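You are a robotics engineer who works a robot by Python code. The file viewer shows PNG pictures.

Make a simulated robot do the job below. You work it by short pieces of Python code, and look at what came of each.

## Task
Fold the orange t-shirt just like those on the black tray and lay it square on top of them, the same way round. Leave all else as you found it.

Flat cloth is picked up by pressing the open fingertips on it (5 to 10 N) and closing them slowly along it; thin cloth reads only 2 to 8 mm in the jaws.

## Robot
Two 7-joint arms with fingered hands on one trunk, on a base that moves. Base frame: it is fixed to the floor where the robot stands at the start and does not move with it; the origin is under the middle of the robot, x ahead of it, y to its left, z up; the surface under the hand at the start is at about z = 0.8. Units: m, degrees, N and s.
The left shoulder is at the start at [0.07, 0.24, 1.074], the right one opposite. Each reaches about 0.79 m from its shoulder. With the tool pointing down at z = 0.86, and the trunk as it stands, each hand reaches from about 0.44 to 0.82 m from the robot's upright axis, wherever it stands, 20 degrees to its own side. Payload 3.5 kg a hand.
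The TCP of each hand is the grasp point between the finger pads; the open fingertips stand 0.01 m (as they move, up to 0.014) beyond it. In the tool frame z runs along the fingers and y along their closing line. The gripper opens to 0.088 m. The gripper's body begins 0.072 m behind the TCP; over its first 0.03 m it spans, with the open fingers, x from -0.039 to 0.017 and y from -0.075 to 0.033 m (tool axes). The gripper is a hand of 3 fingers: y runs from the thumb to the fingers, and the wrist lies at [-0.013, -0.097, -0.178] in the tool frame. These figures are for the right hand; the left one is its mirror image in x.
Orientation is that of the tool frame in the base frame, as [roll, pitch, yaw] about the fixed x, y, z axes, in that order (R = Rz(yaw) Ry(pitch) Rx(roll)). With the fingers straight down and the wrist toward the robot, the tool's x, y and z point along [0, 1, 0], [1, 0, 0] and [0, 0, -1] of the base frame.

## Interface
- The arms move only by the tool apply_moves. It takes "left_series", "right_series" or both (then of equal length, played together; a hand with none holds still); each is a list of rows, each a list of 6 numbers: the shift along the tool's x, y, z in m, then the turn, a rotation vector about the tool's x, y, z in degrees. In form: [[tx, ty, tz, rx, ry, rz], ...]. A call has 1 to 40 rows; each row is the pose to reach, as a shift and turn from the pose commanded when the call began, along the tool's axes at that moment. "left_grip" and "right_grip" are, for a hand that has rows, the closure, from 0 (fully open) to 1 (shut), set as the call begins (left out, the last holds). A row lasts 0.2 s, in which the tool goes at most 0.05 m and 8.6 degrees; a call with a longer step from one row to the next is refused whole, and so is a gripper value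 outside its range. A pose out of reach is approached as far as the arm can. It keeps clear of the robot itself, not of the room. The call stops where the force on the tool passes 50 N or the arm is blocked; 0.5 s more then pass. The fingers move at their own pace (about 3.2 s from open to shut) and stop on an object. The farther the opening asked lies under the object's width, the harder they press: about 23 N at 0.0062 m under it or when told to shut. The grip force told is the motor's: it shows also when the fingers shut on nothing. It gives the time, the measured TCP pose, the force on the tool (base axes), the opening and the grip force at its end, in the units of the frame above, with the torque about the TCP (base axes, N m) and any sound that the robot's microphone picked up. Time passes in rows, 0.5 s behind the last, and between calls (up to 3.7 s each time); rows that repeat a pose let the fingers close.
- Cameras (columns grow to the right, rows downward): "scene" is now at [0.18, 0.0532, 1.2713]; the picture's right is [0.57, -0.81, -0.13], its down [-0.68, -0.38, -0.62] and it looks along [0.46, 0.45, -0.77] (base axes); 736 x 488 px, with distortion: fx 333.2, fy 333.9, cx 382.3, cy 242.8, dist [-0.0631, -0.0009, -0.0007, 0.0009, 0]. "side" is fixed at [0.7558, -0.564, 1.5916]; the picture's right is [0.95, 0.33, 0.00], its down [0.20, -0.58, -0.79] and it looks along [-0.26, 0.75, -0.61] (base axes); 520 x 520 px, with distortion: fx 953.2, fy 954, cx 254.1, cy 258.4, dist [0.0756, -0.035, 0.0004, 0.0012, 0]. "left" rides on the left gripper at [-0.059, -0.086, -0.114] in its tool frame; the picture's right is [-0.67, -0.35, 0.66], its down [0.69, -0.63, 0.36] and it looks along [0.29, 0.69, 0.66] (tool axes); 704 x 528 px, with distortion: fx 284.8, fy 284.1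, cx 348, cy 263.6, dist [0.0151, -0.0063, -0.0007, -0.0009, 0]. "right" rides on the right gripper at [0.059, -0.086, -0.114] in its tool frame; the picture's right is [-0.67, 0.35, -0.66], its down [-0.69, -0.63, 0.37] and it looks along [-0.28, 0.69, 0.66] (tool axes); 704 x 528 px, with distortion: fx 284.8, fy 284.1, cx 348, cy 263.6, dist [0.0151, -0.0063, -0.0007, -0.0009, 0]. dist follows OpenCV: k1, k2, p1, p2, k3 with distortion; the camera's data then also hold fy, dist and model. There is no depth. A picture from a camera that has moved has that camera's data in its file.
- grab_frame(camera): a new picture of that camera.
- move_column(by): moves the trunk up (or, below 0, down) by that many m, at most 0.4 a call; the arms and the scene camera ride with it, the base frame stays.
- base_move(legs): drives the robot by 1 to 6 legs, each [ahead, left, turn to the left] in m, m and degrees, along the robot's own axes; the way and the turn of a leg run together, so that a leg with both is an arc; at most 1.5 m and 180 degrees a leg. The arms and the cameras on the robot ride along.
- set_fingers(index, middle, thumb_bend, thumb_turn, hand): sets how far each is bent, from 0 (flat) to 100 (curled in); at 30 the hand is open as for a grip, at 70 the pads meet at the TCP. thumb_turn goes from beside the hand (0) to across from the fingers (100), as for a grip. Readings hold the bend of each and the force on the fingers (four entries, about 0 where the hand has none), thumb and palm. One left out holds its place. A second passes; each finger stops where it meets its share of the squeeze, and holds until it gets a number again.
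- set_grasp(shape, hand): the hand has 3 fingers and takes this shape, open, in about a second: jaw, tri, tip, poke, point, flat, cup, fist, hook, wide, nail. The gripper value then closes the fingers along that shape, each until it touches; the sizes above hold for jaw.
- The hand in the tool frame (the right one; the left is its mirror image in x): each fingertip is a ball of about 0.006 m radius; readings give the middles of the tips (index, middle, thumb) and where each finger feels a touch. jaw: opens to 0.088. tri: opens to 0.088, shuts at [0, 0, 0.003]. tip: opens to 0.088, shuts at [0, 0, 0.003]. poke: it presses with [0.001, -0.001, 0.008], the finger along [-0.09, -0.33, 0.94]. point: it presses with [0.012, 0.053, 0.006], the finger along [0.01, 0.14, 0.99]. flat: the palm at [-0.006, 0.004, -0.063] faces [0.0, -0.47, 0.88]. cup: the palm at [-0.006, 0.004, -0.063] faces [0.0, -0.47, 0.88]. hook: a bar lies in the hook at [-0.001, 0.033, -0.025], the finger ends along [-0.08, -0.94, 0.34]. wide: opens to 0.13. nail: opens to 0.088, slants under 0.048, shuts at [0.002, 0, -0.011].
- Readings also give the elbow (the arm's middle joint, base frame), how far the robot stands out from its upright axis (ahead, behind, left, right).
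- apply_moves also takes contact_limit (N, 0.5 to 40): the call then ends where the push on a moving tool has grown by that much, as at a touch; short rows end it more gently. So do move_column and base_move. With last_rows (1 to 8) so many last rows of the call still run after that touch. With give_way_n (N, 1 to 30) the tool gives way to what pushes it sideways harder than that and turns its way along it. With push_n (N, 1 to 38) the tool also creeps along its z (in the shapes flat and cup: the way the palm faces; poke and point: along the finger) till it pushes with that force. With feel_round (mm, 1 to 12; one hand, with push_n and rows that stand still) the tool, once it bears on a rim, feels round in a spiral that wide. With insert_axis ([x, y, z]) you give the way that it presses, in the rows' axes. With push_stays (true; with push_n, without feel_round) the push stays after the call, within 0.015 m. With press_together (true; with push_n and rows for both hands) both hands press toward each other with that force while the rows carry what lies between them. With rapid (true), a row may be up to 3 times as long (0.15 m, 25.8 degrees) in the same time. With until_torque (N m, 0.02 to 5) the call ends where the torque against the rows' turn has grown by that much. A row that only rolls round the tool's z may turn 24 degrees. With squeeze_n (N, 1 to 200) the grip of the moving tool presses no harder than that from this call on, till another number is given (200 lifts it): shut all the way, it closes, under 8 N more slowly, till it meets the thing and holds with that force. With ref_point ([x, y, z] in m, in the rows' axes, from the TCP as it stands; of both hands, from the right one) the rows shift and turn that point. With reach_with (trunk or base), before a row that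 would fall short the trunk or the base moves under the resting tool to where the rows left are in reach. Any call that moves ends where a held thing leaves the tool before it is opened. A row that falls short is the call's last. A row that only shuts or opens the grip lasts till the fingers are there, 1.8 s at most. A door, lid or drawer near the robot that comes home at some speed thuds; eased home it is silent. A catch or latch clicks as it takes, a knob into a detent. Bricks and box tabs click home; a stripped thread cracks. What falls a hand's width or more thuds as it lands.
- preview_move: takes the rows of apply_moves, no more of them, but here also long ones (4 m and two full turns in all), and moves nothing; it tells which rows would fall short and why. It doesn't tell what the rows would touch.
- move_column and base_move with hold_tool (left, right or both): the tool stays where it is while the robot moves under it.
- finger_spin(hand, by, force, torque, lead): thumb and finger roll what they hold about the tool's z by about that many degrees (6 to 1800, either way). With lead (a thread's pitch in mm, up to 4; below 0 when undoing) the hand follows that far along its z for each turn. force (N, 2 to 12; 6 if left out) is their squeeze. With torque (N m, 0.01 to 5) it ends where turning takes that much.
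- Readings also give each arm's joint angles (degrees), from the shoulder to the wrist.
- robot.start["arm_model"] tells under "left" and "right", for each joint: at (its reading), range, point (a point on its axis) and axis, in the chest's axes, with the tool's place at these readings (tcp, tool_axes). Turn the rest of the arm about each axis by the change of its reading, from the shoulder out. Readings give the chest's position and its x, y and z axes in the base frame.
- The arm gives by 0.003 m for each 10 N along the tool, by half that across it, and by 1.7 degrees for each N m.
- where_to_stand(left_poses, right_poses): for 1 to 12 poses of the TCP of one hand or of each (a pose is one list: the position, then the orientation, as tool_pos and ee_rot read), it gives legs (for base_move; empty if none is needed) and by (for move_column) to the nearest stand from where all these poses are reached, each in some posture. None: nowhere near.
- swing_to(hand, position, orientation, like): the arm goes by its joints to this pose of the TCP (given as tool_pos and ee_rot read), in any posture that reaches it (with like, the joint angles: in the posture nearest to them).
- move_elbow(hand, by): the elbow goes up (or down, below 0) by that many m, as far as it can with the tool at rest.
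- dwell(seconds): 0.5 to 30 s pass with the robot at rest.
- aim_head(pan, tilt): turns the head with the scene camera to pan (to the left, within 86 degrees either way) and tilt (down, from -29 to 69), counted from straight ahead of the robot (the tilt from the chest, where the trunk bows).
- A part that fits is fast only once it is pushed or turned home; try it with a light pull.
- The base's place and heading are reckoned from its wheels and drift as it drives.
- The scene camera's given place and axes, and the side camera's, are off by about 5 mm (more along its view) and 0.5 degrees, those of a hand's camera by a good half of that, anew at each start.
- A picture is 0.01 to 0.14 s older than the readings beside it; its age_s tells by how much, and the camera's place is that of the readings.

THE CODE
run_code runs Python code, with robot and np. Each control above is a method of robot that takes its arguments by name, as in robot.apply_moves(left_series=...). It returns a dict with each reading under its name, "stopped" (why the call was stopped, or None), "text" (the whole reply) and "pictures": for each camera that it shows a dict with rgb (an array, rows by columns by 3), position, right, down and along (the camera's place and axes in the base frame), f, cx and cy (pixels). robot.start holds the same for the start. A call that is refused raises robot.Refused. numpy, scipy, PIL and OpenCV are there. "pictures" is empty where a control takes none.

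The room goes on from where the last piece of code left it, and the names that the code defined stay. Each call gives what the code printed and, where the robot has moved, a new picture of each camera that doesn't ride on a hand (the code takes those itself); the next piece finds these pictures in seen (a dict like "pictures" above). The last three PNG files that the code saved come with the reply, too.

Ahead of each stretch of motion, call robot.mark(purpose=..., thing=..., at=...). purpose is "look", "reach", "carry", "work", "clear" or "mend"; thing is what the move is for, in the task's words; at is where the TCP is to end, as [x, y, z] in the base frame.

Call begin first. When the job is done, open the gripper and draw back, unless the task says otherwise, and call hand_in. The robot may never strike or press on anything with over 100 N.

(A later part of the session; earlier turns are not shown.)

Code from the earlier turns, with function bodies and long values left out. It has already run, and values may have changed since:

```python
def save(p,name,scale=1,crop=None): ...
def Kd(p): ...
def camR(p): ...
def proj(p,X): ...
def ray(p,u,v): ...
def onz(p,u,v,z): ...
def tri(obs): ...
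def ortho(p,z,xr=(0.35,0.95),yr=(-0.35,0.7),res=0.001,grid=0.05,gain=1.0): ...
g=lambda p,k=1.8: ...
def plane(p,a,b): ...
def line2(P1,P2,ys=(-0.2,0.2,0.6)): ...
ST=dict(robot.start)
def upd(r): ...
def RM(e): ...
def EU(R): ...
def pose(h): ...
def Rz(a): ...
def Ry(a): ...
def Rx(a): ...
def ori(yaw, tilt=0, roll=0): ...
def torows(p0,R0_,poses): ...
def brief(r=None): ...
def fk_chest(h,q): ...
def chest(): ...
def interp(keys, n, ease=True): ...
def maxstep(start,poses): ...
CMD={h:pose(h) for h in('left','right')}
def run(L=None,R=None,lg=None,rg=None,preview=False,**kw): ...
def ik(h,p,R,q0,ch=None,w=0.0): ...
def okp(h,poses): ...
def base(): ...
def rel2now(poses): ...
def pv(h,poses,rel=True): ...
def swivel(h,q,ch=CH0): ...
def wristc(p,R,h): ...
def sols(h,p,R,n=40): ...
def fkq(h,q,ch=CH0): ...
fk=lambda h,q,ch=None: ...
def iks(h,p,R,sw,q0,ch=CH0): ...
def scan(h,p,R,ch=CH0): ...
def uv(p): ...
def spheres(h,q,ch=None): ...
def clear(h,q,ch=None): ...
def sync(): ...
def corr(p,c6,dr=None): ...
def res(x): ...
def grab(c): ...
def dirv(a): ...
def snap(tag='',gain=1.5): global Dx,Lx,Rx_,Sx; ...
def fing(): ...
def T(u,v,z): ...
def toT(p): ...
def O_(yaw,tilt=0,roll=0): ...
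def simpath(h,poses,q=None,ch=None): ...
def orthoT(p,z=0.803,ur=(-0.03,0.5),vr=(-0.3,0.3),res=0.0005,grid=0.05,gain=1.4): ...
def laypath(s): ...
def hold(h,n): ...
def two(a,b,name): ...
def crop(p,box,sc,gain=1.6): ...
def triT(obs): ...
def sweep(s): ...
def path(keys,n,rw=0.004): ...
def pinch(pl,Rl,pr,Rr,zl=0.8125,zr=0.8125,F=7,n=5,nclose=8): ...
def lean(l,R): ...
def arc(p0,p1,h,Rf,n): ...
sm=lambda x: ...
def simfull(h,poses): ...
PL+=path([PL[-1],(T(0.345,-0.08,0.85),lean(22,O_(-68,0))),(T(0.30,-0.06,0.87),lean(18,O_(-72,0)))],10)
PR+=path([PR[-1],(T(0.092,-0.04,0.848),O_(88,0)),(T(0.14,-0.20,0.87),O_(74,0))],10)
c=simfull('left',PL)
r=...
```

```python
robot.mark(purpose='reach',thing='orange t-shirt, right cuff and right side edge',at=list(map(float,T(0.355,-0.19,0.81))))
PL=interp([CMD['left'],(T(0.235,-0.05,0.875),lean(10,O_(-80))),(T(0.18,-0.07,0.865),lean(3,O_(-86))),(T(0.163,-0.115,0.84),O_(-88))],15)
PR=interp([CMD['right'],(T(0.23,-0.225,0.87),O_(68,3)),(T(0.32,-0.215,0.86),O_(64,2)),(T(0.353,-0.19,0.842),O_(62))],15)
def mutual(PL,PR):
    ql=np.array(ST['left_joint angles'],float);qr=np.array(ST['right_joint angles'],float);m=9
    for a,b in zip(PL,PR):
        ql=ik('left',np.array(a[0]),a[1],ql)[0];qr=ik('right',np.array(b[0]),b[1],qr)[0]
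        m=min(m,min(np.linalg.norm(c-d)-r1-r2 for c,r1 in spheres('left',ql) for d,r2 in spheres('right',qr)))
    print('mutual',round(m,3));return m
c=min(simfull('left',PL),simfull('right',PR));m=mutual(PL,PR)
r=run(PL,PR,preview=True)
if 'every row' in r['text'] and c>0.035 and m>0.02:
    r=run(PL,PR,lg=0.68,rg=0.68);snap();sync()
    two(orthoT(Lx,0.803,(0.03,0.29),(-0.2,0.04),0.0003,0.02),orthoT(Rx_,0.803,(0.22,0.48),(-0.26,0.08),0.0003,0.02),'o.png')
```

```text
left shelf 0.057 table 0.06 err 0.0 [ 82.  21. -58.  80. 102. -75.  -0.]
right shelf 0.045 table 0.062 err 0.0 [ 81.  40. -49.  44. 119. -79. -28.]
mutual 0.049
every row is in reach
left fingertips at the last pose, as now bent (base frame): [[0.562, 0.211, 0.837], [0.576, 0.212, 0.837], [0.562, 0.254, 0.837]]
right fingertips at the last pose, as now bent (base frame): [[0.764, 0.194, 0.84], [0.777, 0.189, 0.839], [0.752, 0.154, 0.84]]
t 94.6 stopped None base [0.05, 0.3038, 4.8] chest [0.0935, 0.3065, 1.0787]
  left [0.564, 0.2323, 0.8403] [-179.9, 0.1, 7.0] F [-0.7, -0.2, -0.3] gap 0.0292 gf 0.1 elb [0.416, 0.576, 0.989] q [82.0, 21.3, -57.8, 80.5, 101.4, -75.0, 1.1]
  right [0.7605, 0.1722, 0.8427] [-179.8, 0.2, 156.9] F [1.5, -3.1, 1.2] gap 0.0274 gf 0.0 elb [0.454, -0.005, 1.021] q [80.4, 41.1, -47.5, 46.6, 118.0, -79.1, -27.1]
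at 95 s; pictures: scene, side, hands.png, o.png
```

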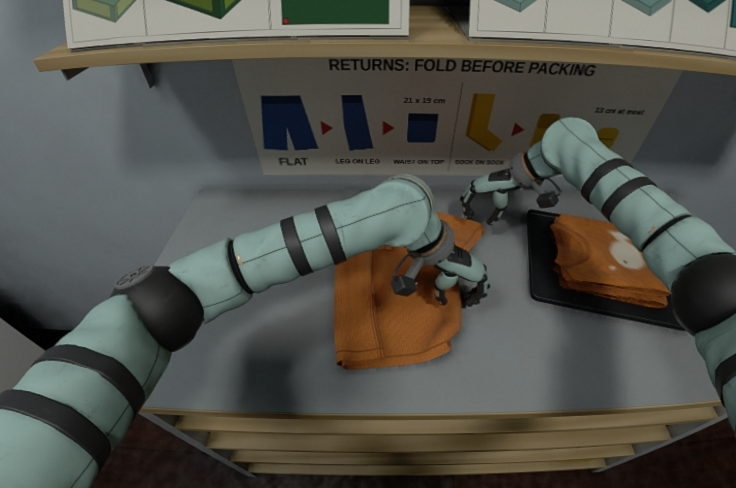

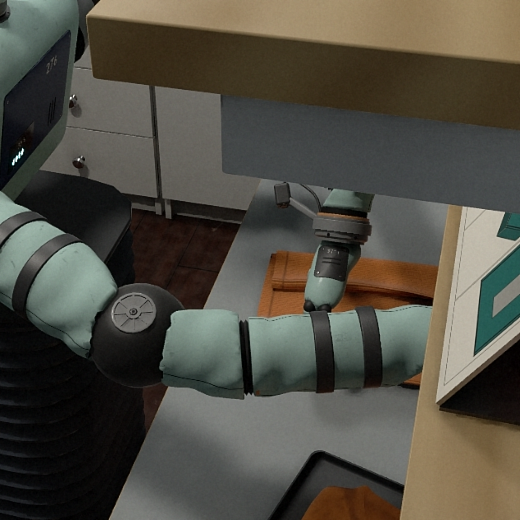

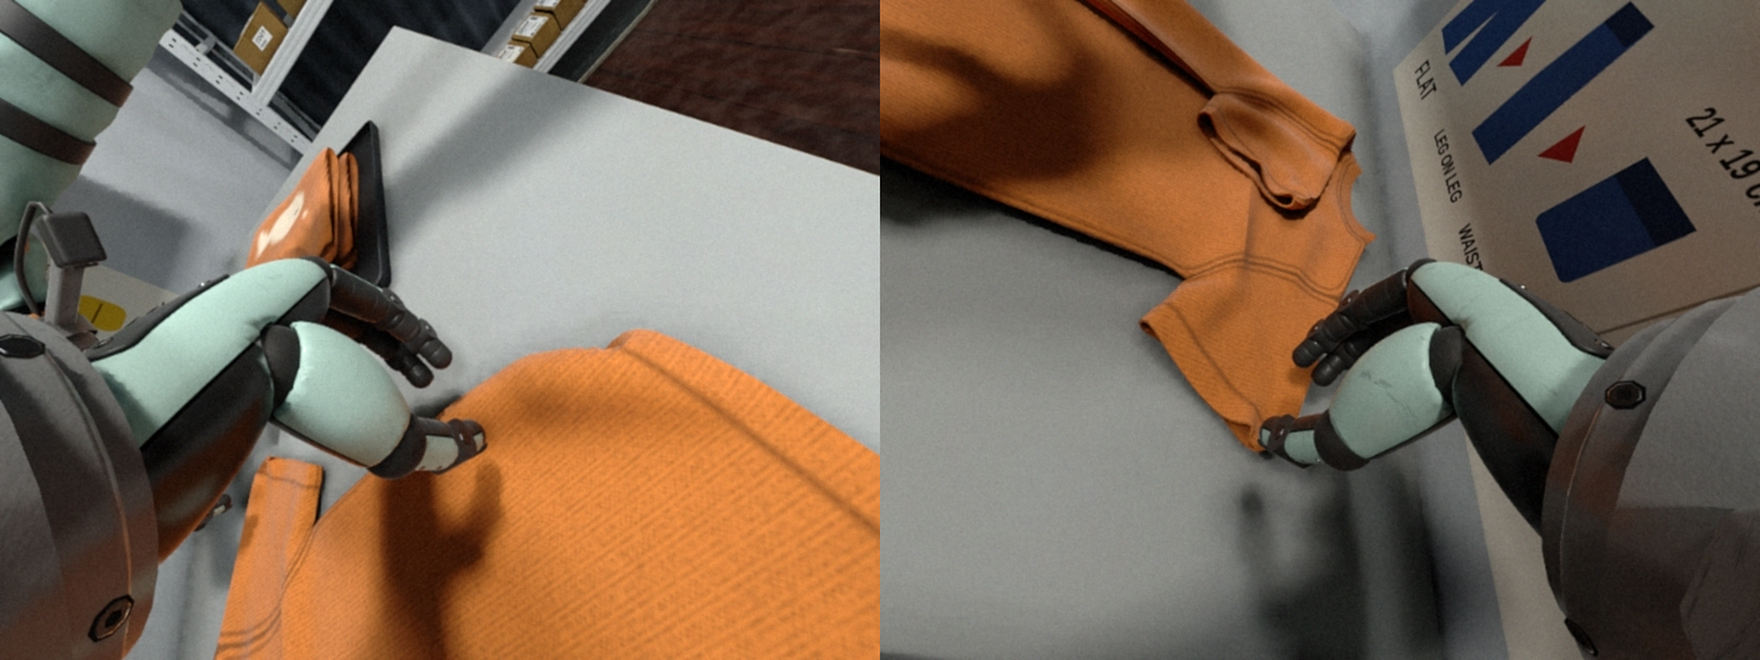

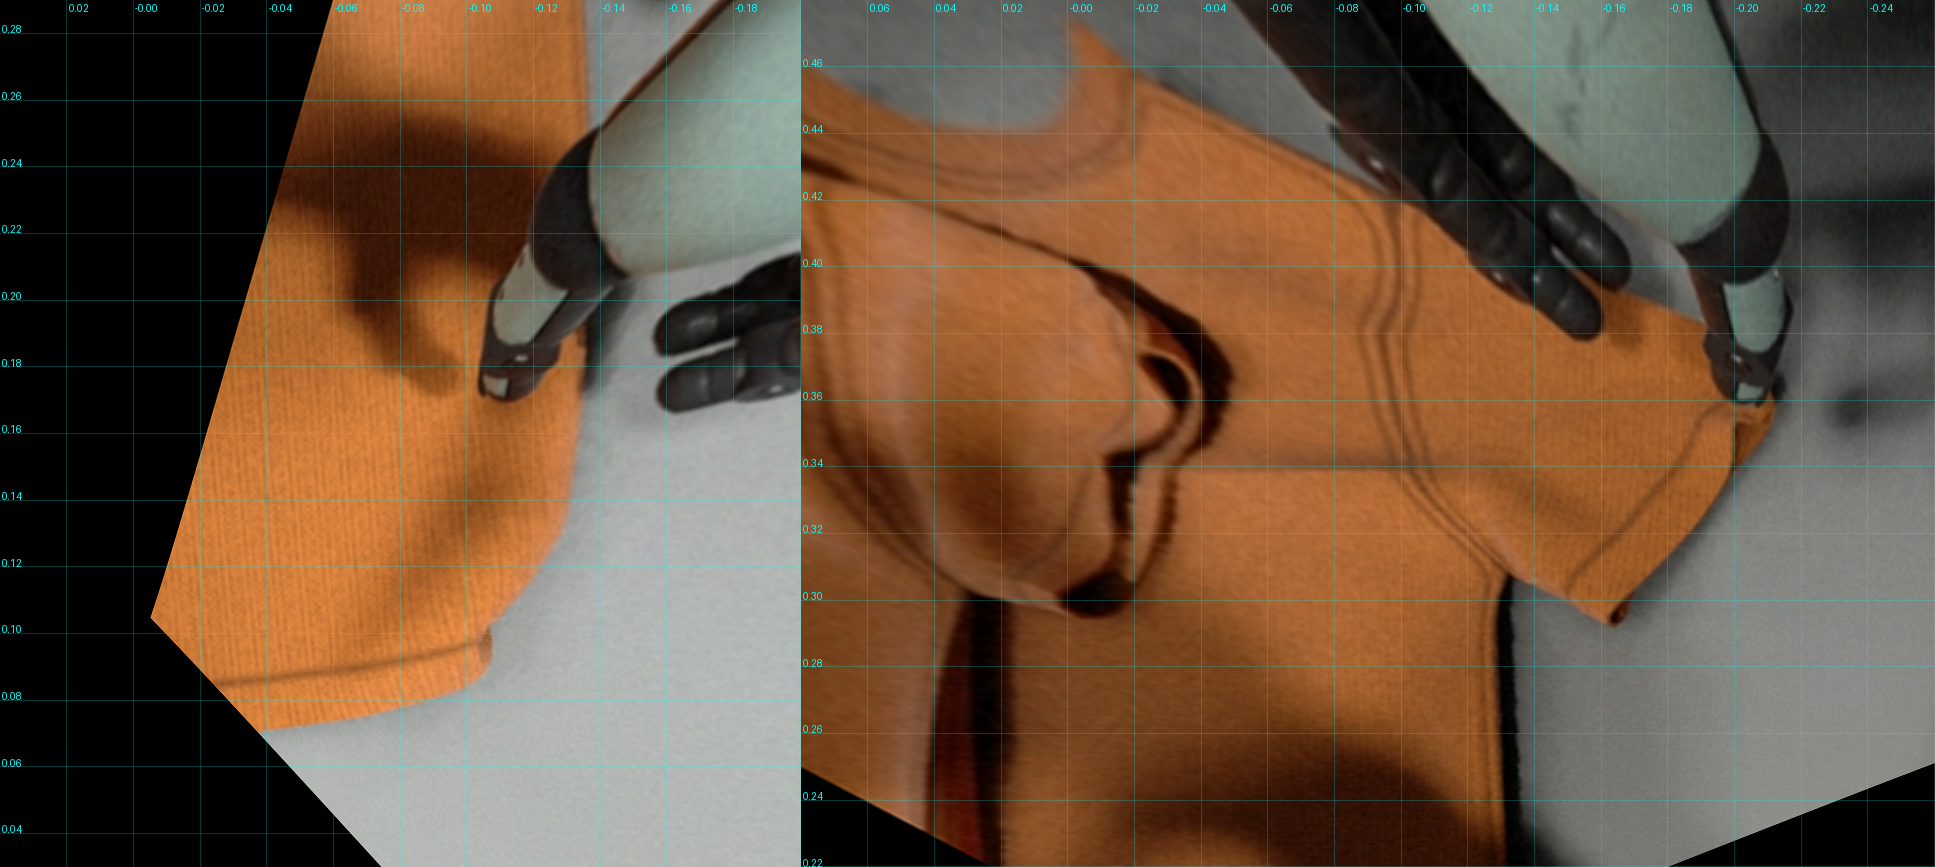

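```python
pinch(T(0.162,-0.118,0),O_(-88),T(0.352,-0.189,0),O_(62))
snap()
```

```text
t 96.0 stopped None base [0.05, 0.3038, 4.8] chest [0.0936, 0.3065, 1.0787]
  left [0.5645, 0.2294, 0.8129] [-179.9, 0.2, 7.0] F [-0.9, -0.7, 0.0] gap 0.0292 gf 0.1 elb [0.411, 0.571, 0.9739] q [79.6, 19.7, -58.6, 78.3, 98.8, -72.8, -1.6]
  right [0.7598, 0.1754, 0.8124] [-179.9, 0.2, 157.0] F [0.5, -4.4, 2.2] gap 0.0274 gf 0.1 elb [0.453, 0.002, 1.007] q [78.3, 38.8, -47.1, 44.2, 116.3, -76.4, -30.5]
t 97.5 stopped None base [0.05, 0.3038, 4.8] chest [0.0922, 0.3067, 1.0789]
  left [0.5636, 0.2293, 0.8109] [-179.7, 0.1, 6.9] F [0.8, -0.8, 6.9] gap 0.0304 gf 0.1 elb [0.411, 0.571, 0.973] q [79.4, 19.4, -58.8, 77.9, 98.6, -72.7, -1.9]
  right [0.7594, 0.1758, 0.8105] [179.9, 0.3, 156.9] F [2.4, -3.8, 6.7] gap 0.0283 gf 0.1 elb [0.452, 0.003, 1.005] q [78.1, 38.5, -46.9, 43.8, 116.1, -75.9, -31.2]
t 101.1 stopped None base [0.05, 0.3038, 4.8] chest [0.0914, 0.3074, 1.0789]
  left [0.5633, 0.2297, 0.8106] [-179.8, 0.1, 7.0] F [-1.1, 0.5, 6.7] gap 0.0 gf 22.4 elb [0.411, 0.57, 0.972] q [79.4, 19.3, -58.7, 77.7, 98.6, -72.6, -2.0]
  right [0.7594, 0.1768, 0.8113] [179.9, 0.4, 157.0] F [3.3, -0.9, 7.5] gap 0.0 gf 23.2 elb [0.453, 0.004, 1.005] q [78.2, 38.4, -46.9, 43.4, 116.1, -76.0, -31.4]
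    left ff [0.1, 0.0, 0.1, 0.1, 0.0, 0.0] tips [[-0.0038, -0.0026, 0.0014], [0.0082, -0.0023, 0.0031], [0.0009, -0.0144, 0.0025]]
    right ff [0.0, 0.0, 0.0, 0.0, 0.1, 0.0] tips [[0.0063, 0.0086, 0.0021], [-0.0095, 0.0054, 0.0036], [0.0019, 0.0005, 0.0032]]
at 101 s; pictures: scene, side, hands.png
```

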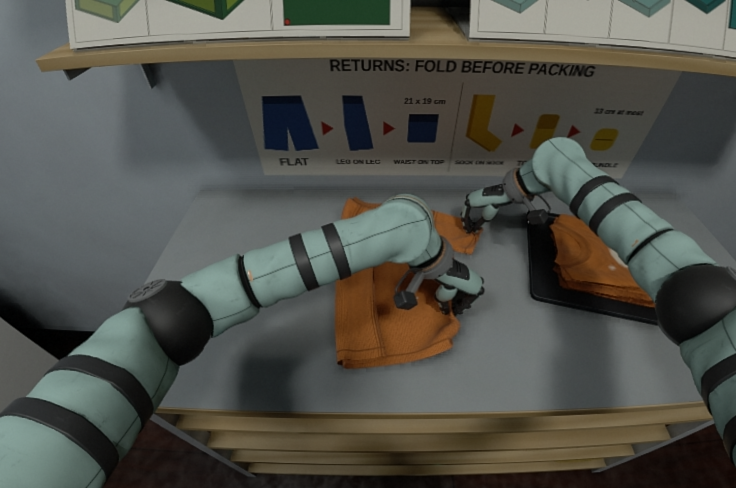

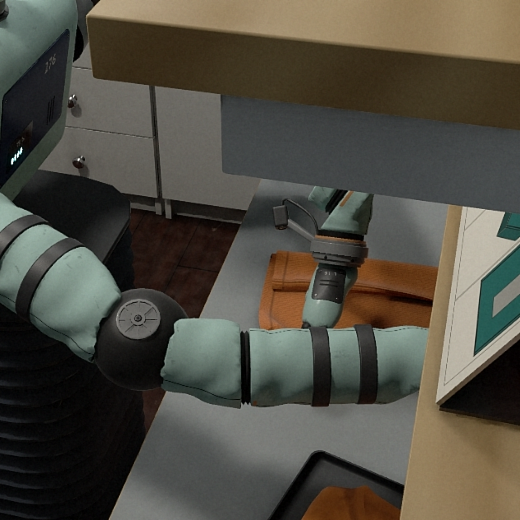

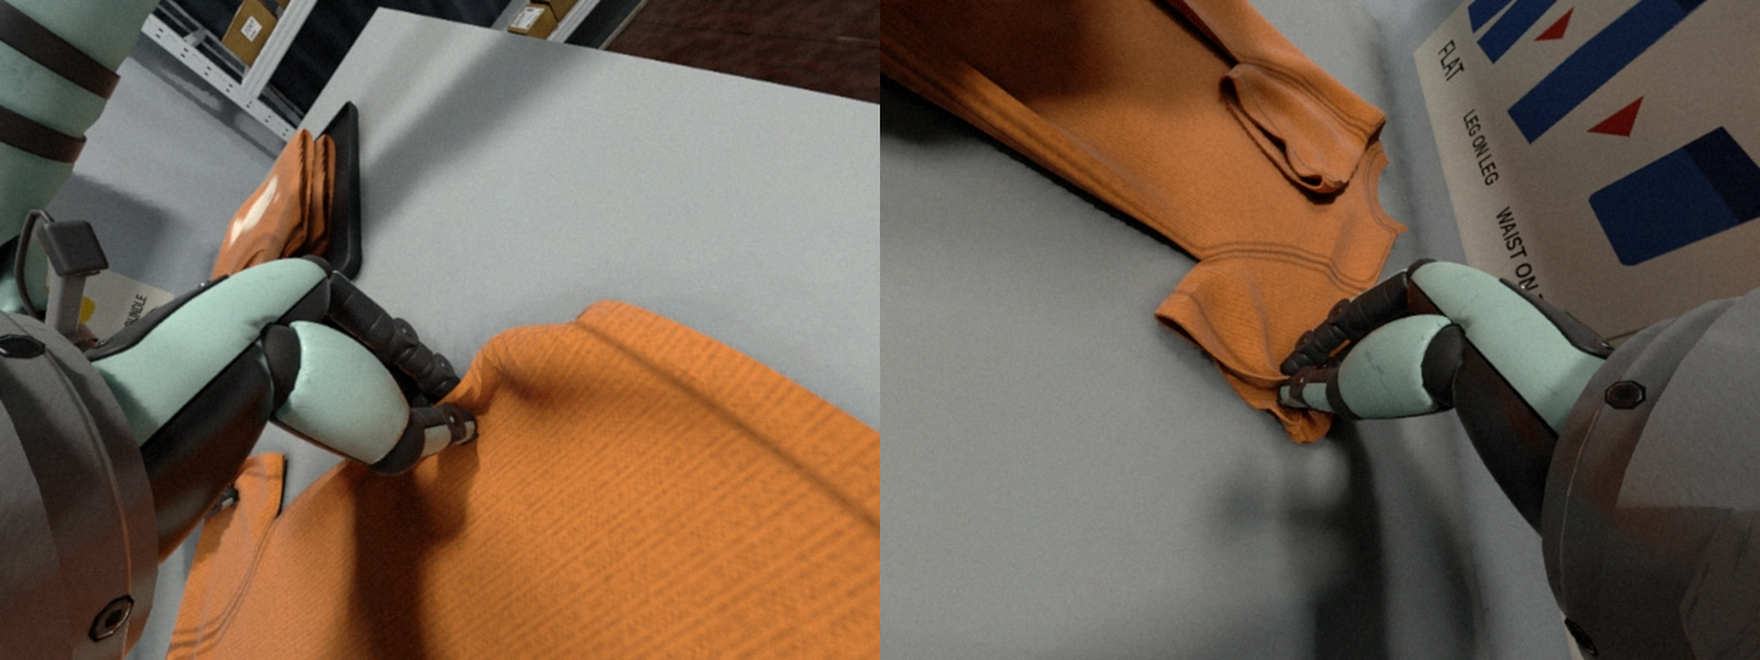

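```python
n=24
pL0=CMD['left'][0].copy();pR0=CMD['right'][0].copy()
AR=arc(pR0,T(0.350,0.027,0.840),0.060,lambda x:lean(28*sm(x/0.4),O_(62+10*sm(x),-15*sm((x-0.4)/0.6))),n)
AL=arc(pL0,T(0.161,-0.052,0.827),0.034,lambda x:O_(-88-2*sm(x),26*sm(x)),n)
c=min(simfull('left',AL),simfull('right',AR));m=mutual(AL,AR)
r=run(AL,AR,preview=True)
if 'every row' in r['text'] and c>0.035 and m>0.015:
    robot.mark(purpose='work',thing='orange t-shirt: fold the right side in',at=list(map(float,AR[-1][0])))
    r=run(AL[:13],AR[:13]);snap();fing()
```

```text
left shelf 0.108 table 0.034 err 0.0 [ 58.  30. -41.  89. 111. -63. -31.]
right shelf 0.045 table 0.036 err 0.0 [ 87.  19. -59.  55.  74. -63.  -6.]
mutual -0.013
every row is in reach
left fingertips at the last pose, as now bent (base frame): [[0.555, 0.296, 0.821], [0.567, 0.296, 0.82], [0.559, 0.307, 0.815]]
right fingertips at the last pose, as now bent (base frame): [[0.738, 0.398, 0.829], [0.751, 0.39, 0.836], [0.74, 0.389, 0.832]]
at 101 s; pictures: scene, side
```

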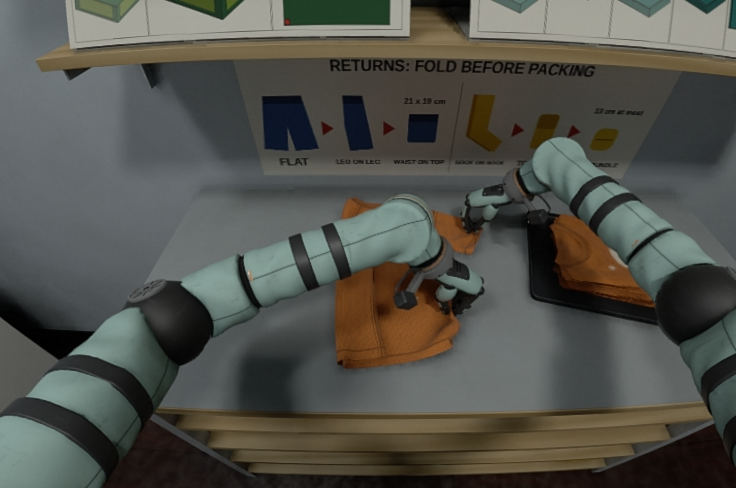

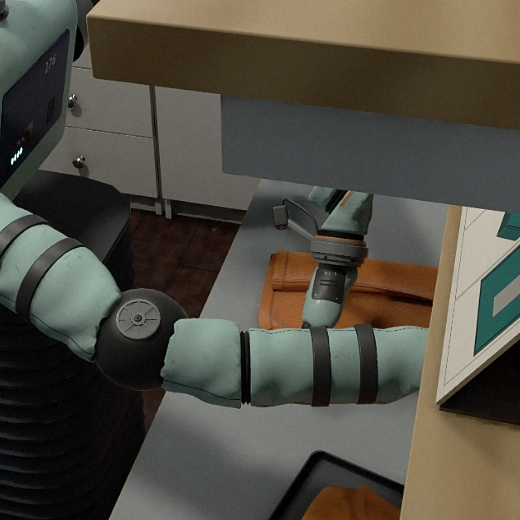

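```python
for lr,ll,yl in((26,20,-84),(26,30,-80),(24,32,-76)):
    AR=arc(pR0,T(0.350,0.027,0.840),0.058,lambda x:lean(lr*sm(x/0.4),O_(62+8*sm(x),-12*sm((x-0.4)/0.6))),n)
    AL=arc(pL0,T(0.161,-0.052,0.828),0.034,lambda x:lean(ll*sm(x/0.55),O_(-88+(yl+88)*sm(x),14*sm(x))),n)
    print(lr,ll,yl);c=min(simfull('left',AL),simfull('right',AR));m=mutual(AL,AR)
    r=run(AL,AR,preview=True)
```

```text
26 20 -84
left shelf 0.119 table 0.034 err 0.0 [ 62.  36. -52. 106.  73. -53.  -8.]
right shelf 0.046 table 0.036 err 0.0 [ 87.  20. -58.  56.  76. -61.  -7.]
mutual 0.019
every row is in reach
left fingertips at the last pose, as now bent (base frame): [[0.556, 0.296, 0.821], [0.567, 0.298, 0.824], [0.559, 0.309, 0.819]]
right fingertips at the last pose, as now bent (base frame): [[0.738, 0.399, 0.83], [0.751, 0.39, 0.836], [0.739, 0.389, 0.832]]
26 30 -80
left shelf 0.121 table 0.034 err 0.0 [ 58.  36. -54. 111.  53. -49.  -1.]
right shelf 0.046 table 0.036 err 0.0 [ 87.  20. -58.  56.  76. -61.  -7.]
mutual 0.035
every row is in reach
left fingertips at the last pose, as now bent (base frame): [[0.556, 0.296, 0.82], [0.567, 0.299, 0.825], [0.559, 0.308, 0.819]]
right fingertips at the last pose, as now bent (base frame): [[0.738, 0.399, 0.83], [0.751, 0.39, 0.836], [0.739, 0.389, 0.832]]
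24 32 -76
left shelf 0.121 table 0.03 err 0.0 [ 55.  35. -53. 113.  44. -49.   5.]
right shelf 0.042 table 0.036 err 0.0 [ 88.  20. -59.  53.  80. -61.  -8.]
mutual 0.043
every row is in reach
left fingertips at the last pose, as now bent (base frame): [[0.556, 0.296, 0.82], [0.566, 0.299, 0.825], [0.558, 0.308, 0.819]]
right fingertips at the last pose, as now bent (base frame): [[0.738, 0.399, 0.83], [0.751, 0.39, 0.835], [0.739, 0.389, 0.832]]
at 101 s; pictures: scene, side
```

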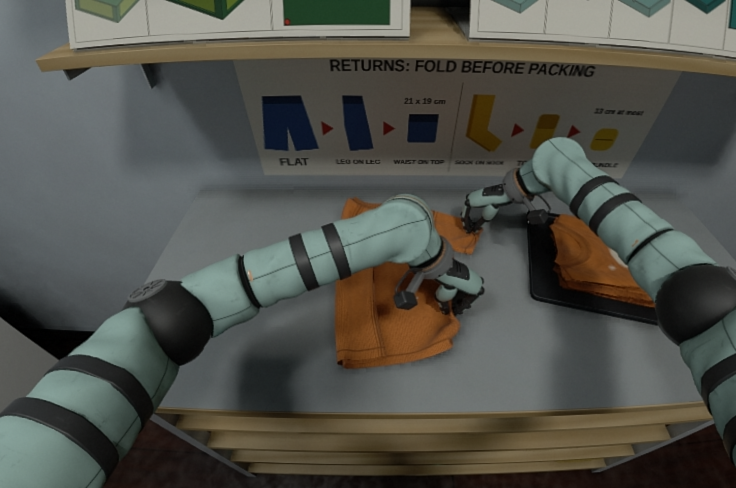

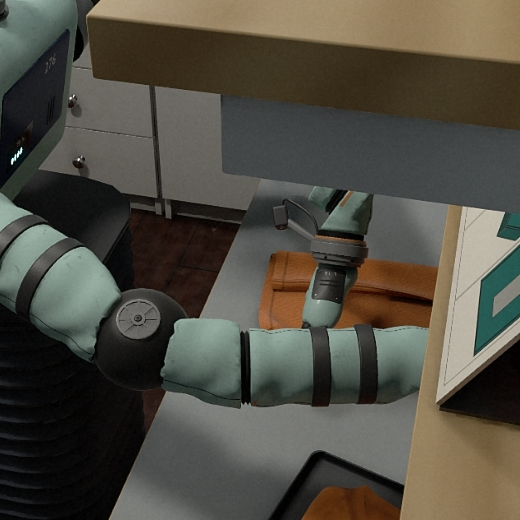

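```python
AR=arc(pR0,T(0.350,0.027,0.840),0.058,lambda x:lean(26*sm(x/0.4),O_(62+8*sm(x),-12*sm((x-0.4)/0.6))),n)
AL=arc(pL0,T(0.161,-0.052,0.828),0.036,lambda x:lean(23*sm((x-0.1)/0.55),O_(-88+5*sm(x),14*sm(x))),n)
m=mutual(AL,AR)
if m>0.012:
    robot.mark(purpose='work',thing='orange t-shirt: fold the right side in',at=list(map(float,AR[-1][0])))
    r=run(AL[:12],AR[:12]);snap();fing()
```

```text
mutual 0.023
t 104.1 stopped None base [0.05, 0.3038, 4.7] chest [0.0933, 0.3066, 1.0787]
  left [0.5617, 0.2623, 0.8522] [171.4, -18.7, 9.5] F [-0.5, -0.1, -0.7] gap 0.0 gf 23.4 elb [0.391, 0.638, 0.959] q [72.5, 30.9, -55.5, 102.6, 75.7, -64.6, 4.1]
  right [0.7499, 0.2819, 0.8799] [169.7, 23.4, 158.5] F [-1.1, -2.2, -0.2] gap 0.0 gf 23.0 elb [0.446, -0.016, 1.002] q [76.0, 41.9, -49.2, 76.9, 83.8, -54.5, -14.4]
    left ff [0.1, 0.0, 0.1, 0.1, 0.0, 0.0] tips [[-0.0054, -0.0021, 0.0025], [0.008, -0.0018, 0.0025], [0.0009, -0.0144, 0.0025]]
    right ff [0.0, 0.1, 0.0, 0.0, 0.0, 0.1] tips [[0.0058, 0.0088, 0.0033], [-0.0088, 0.0037, 0.0042], [0.0012, -0.0012, 0.0032]]
at 104 s; pictures: scene, side, hands.png
```

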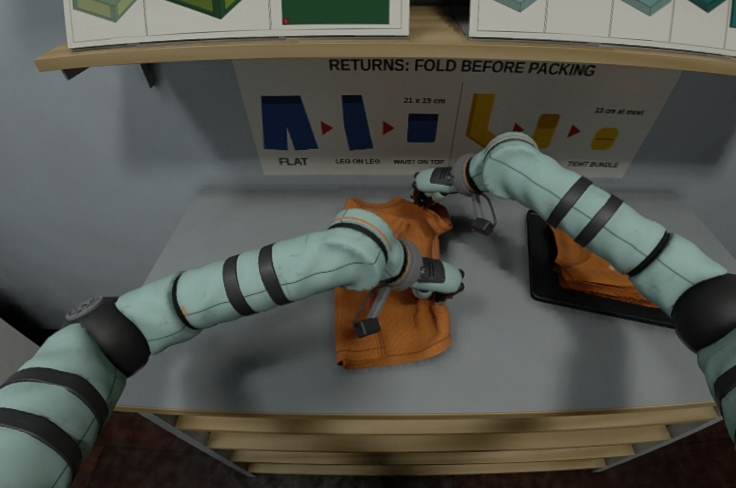

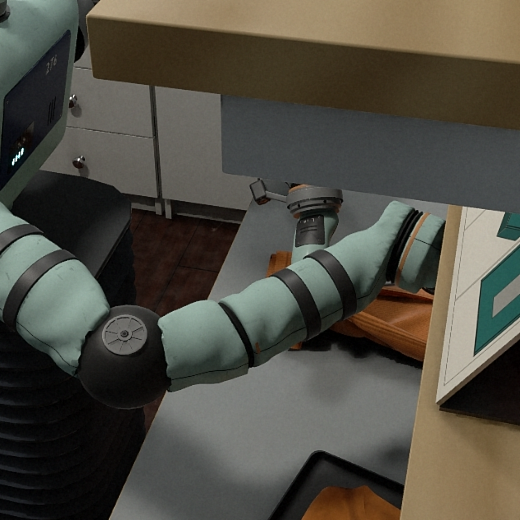

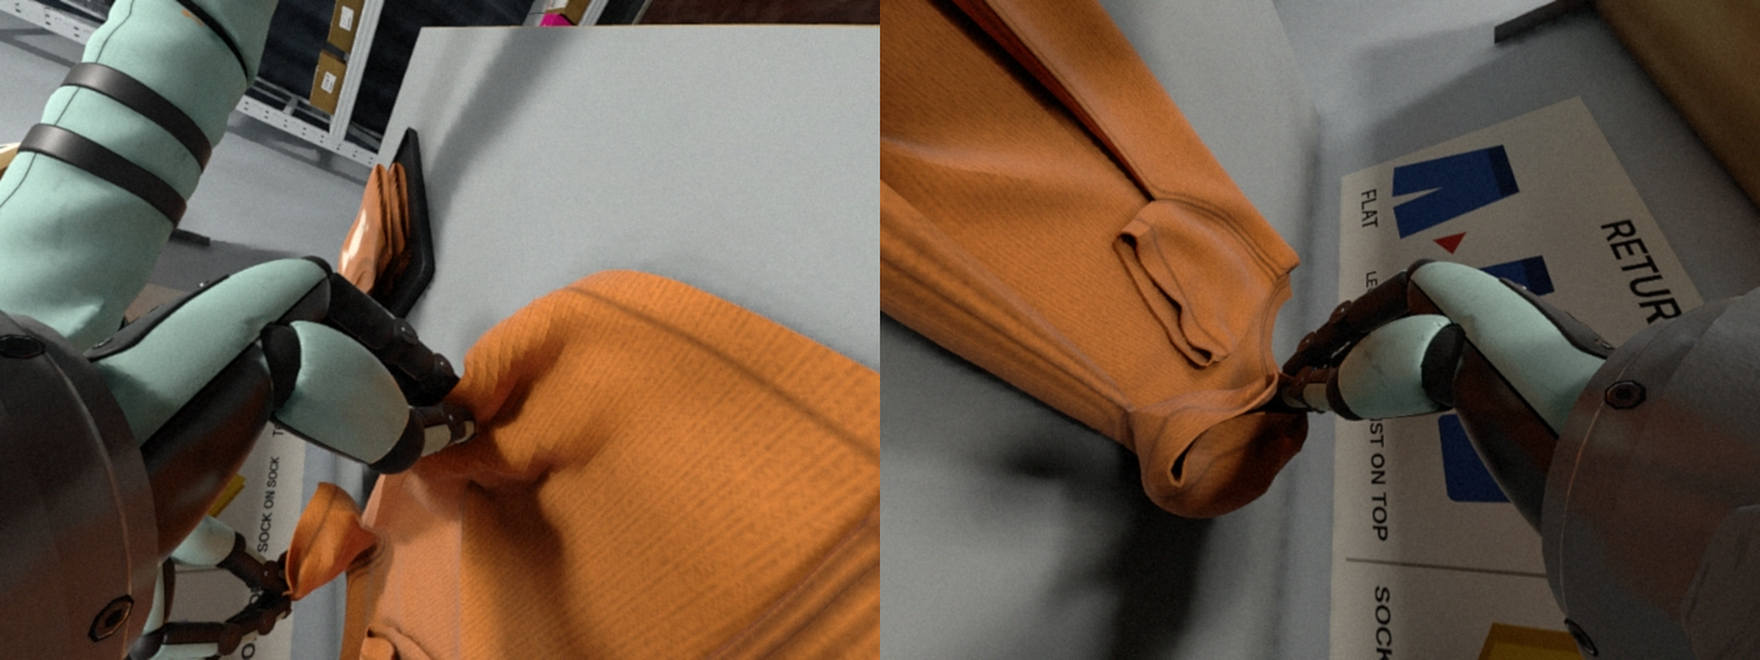

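```python
two(crop(Dx,(250,280,440,380),5,1.8),crop(Sx,(370,270,480,380),7,1.6),'z.png')
```

```text
at 104 s; pictures: z.png
```

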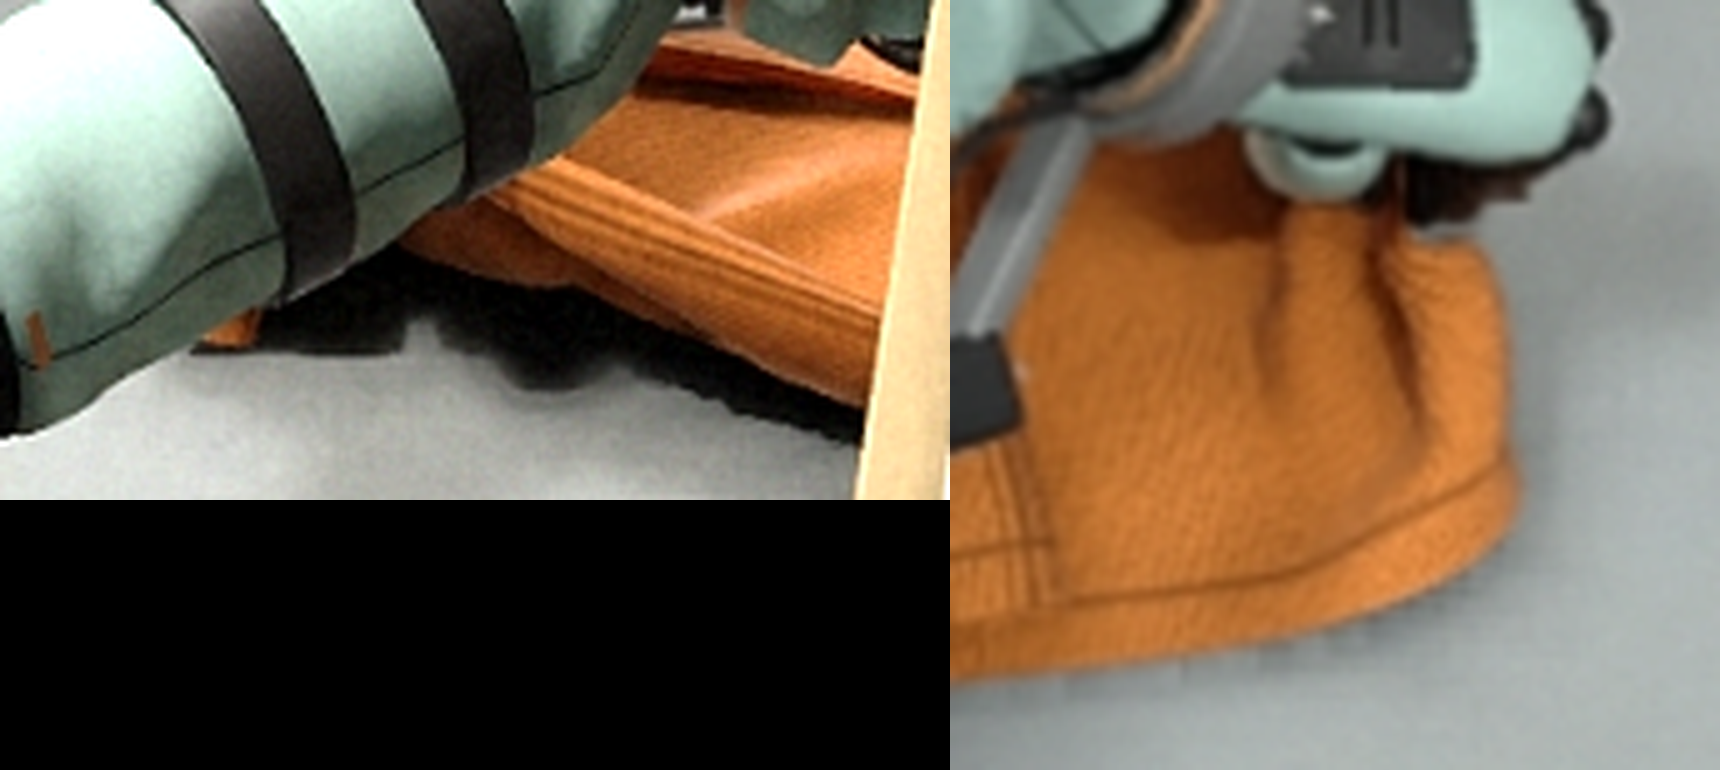

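```python
sync()
PR=[(p+[0,0,0],R) for p,R in AR[12:18]]
PL=path([CMD['left'],(T(0.160,-0.062,0.868),lean(20,O_(-84,10))),(T(0.160,-0.040,0.868),lean(18,O_(-84,20)))],6)
m=mutual(PL,PR);simfull('left',PL)
if m>0.01:
    r=run(PL,PR);snap();two(crop(Dx,(240,230,440,380),5,1.8),crop(Sx,(350,270,480,380),7,1.6),'z.png')
```

```text
mutual 0.02
left shelf 0.148 table 0.076 err 0.0 [ 62.  40. -48. 109.  83. -51. -13.]
t 106.4 stopped None base [0.05, 0.3038, 4.8] chest [0.0932, 0.3076, 1.0787]
  left [0.5551, 0.3062, 0.8672] [158.0, -17.7, 11.1] F [-2.0, -0.9, 0.0] gap 0.0 gf 23.6 elb [0.351, 0.697, 0.94] q [62.5, 40.5, -48.4, 109.1, 82.7, -50.5, -12.3]
  right [0.7415, 0.3692, 0.8678] [178.8, 24.2, 161.6] F [0.6, -3.3, 3.3] gap 0.0 gf 22.9 elb [0.465, 0.071, 1.016] q [85.2, 27.5, -55.9, 65.3, 77.5, -61.7, -4.7]
at 107 s; pictures: scene, side, hands.png, z.png
```

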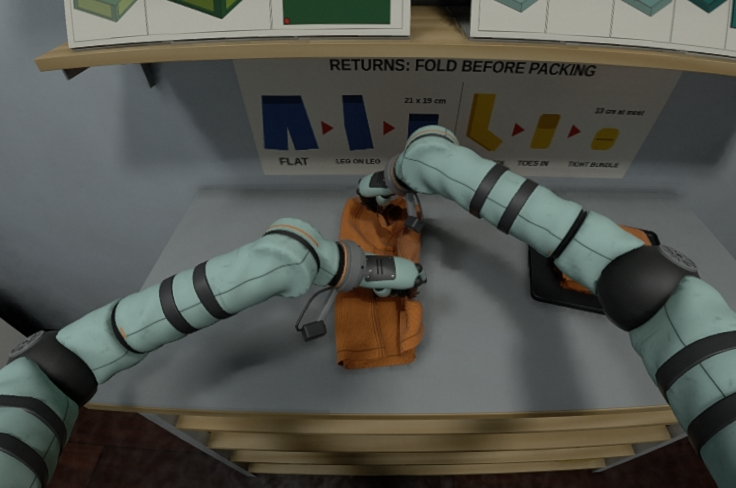

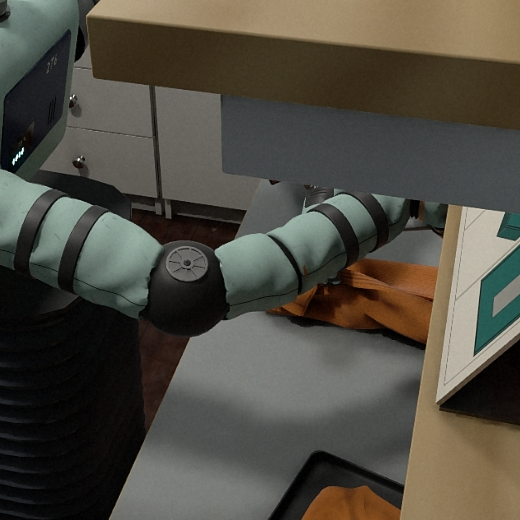

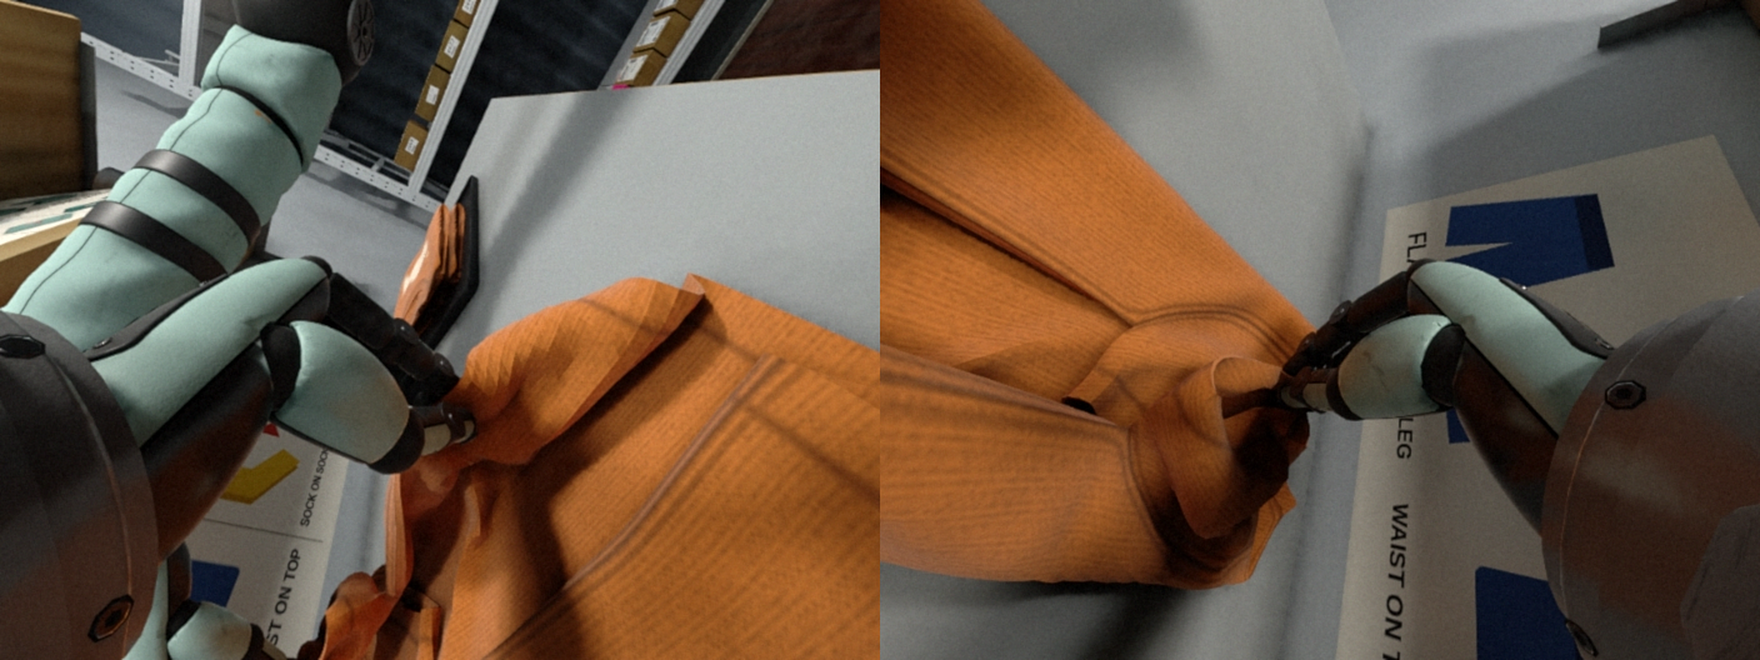

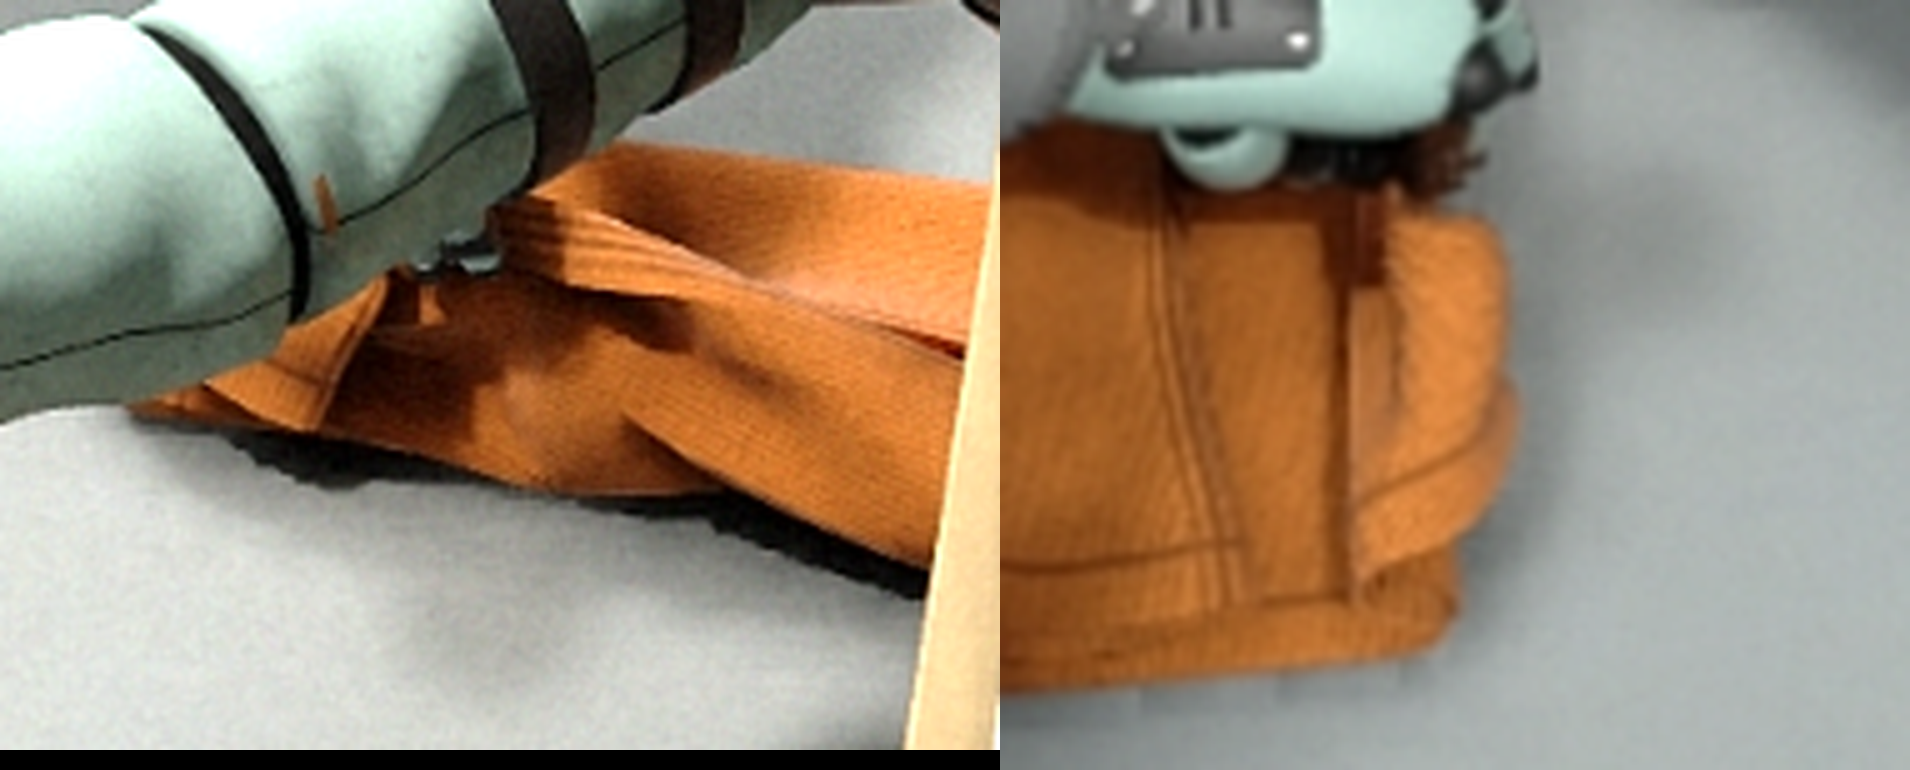

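```python
sync()
PR=interp([CMD['right']]+AR[18:],8,ease=False)
PL=path([CMD['left'],(T(0.160,-0.036,0.848),lean(20,O_(-84,20))),(T(0.160,-0.040,0.830),lean(21,O_(-84,18)))],8)
m=mutual(PL,PR);simfull('left',PL)
if m>0.01:
    r=run(PL,PR);snap();orthoT(Sx).save('o.png')
```

```text
mutual 0.019
left shelf 0.16 table 0.051 err 0.0 [ 58.  39. -50. 108.  76. -48. -15.]
t 108.8 stopped None base [0.05, 0.3038, 4.8] chest [0.0931, 0.3079, 1.0787]
  left [0.5558, 0.3068, 0.8308] [159.3, -20.9, 11.4] F [-1.3, 0.0, -0.2] gap 0.0 gf 23.2 elb [0.34, 0.693, 0.919] q [58.5, 38.7, -50.0, 108.1, 75.2, -48.3, -14.7]
  right [0.7394, 0.3895, 0.8398] [-177.6, 24.2, 163.1] F [1.8, -3.6, 2.0] gap 0.0 gf 23.0 elb [0.463, 0.103, 1.011] q [86.2, 21.6, -57.9, 58.0, 75.8, -61.4, -5.8]
at 109 s; pictures: scene, side, hands.png, o.png
```

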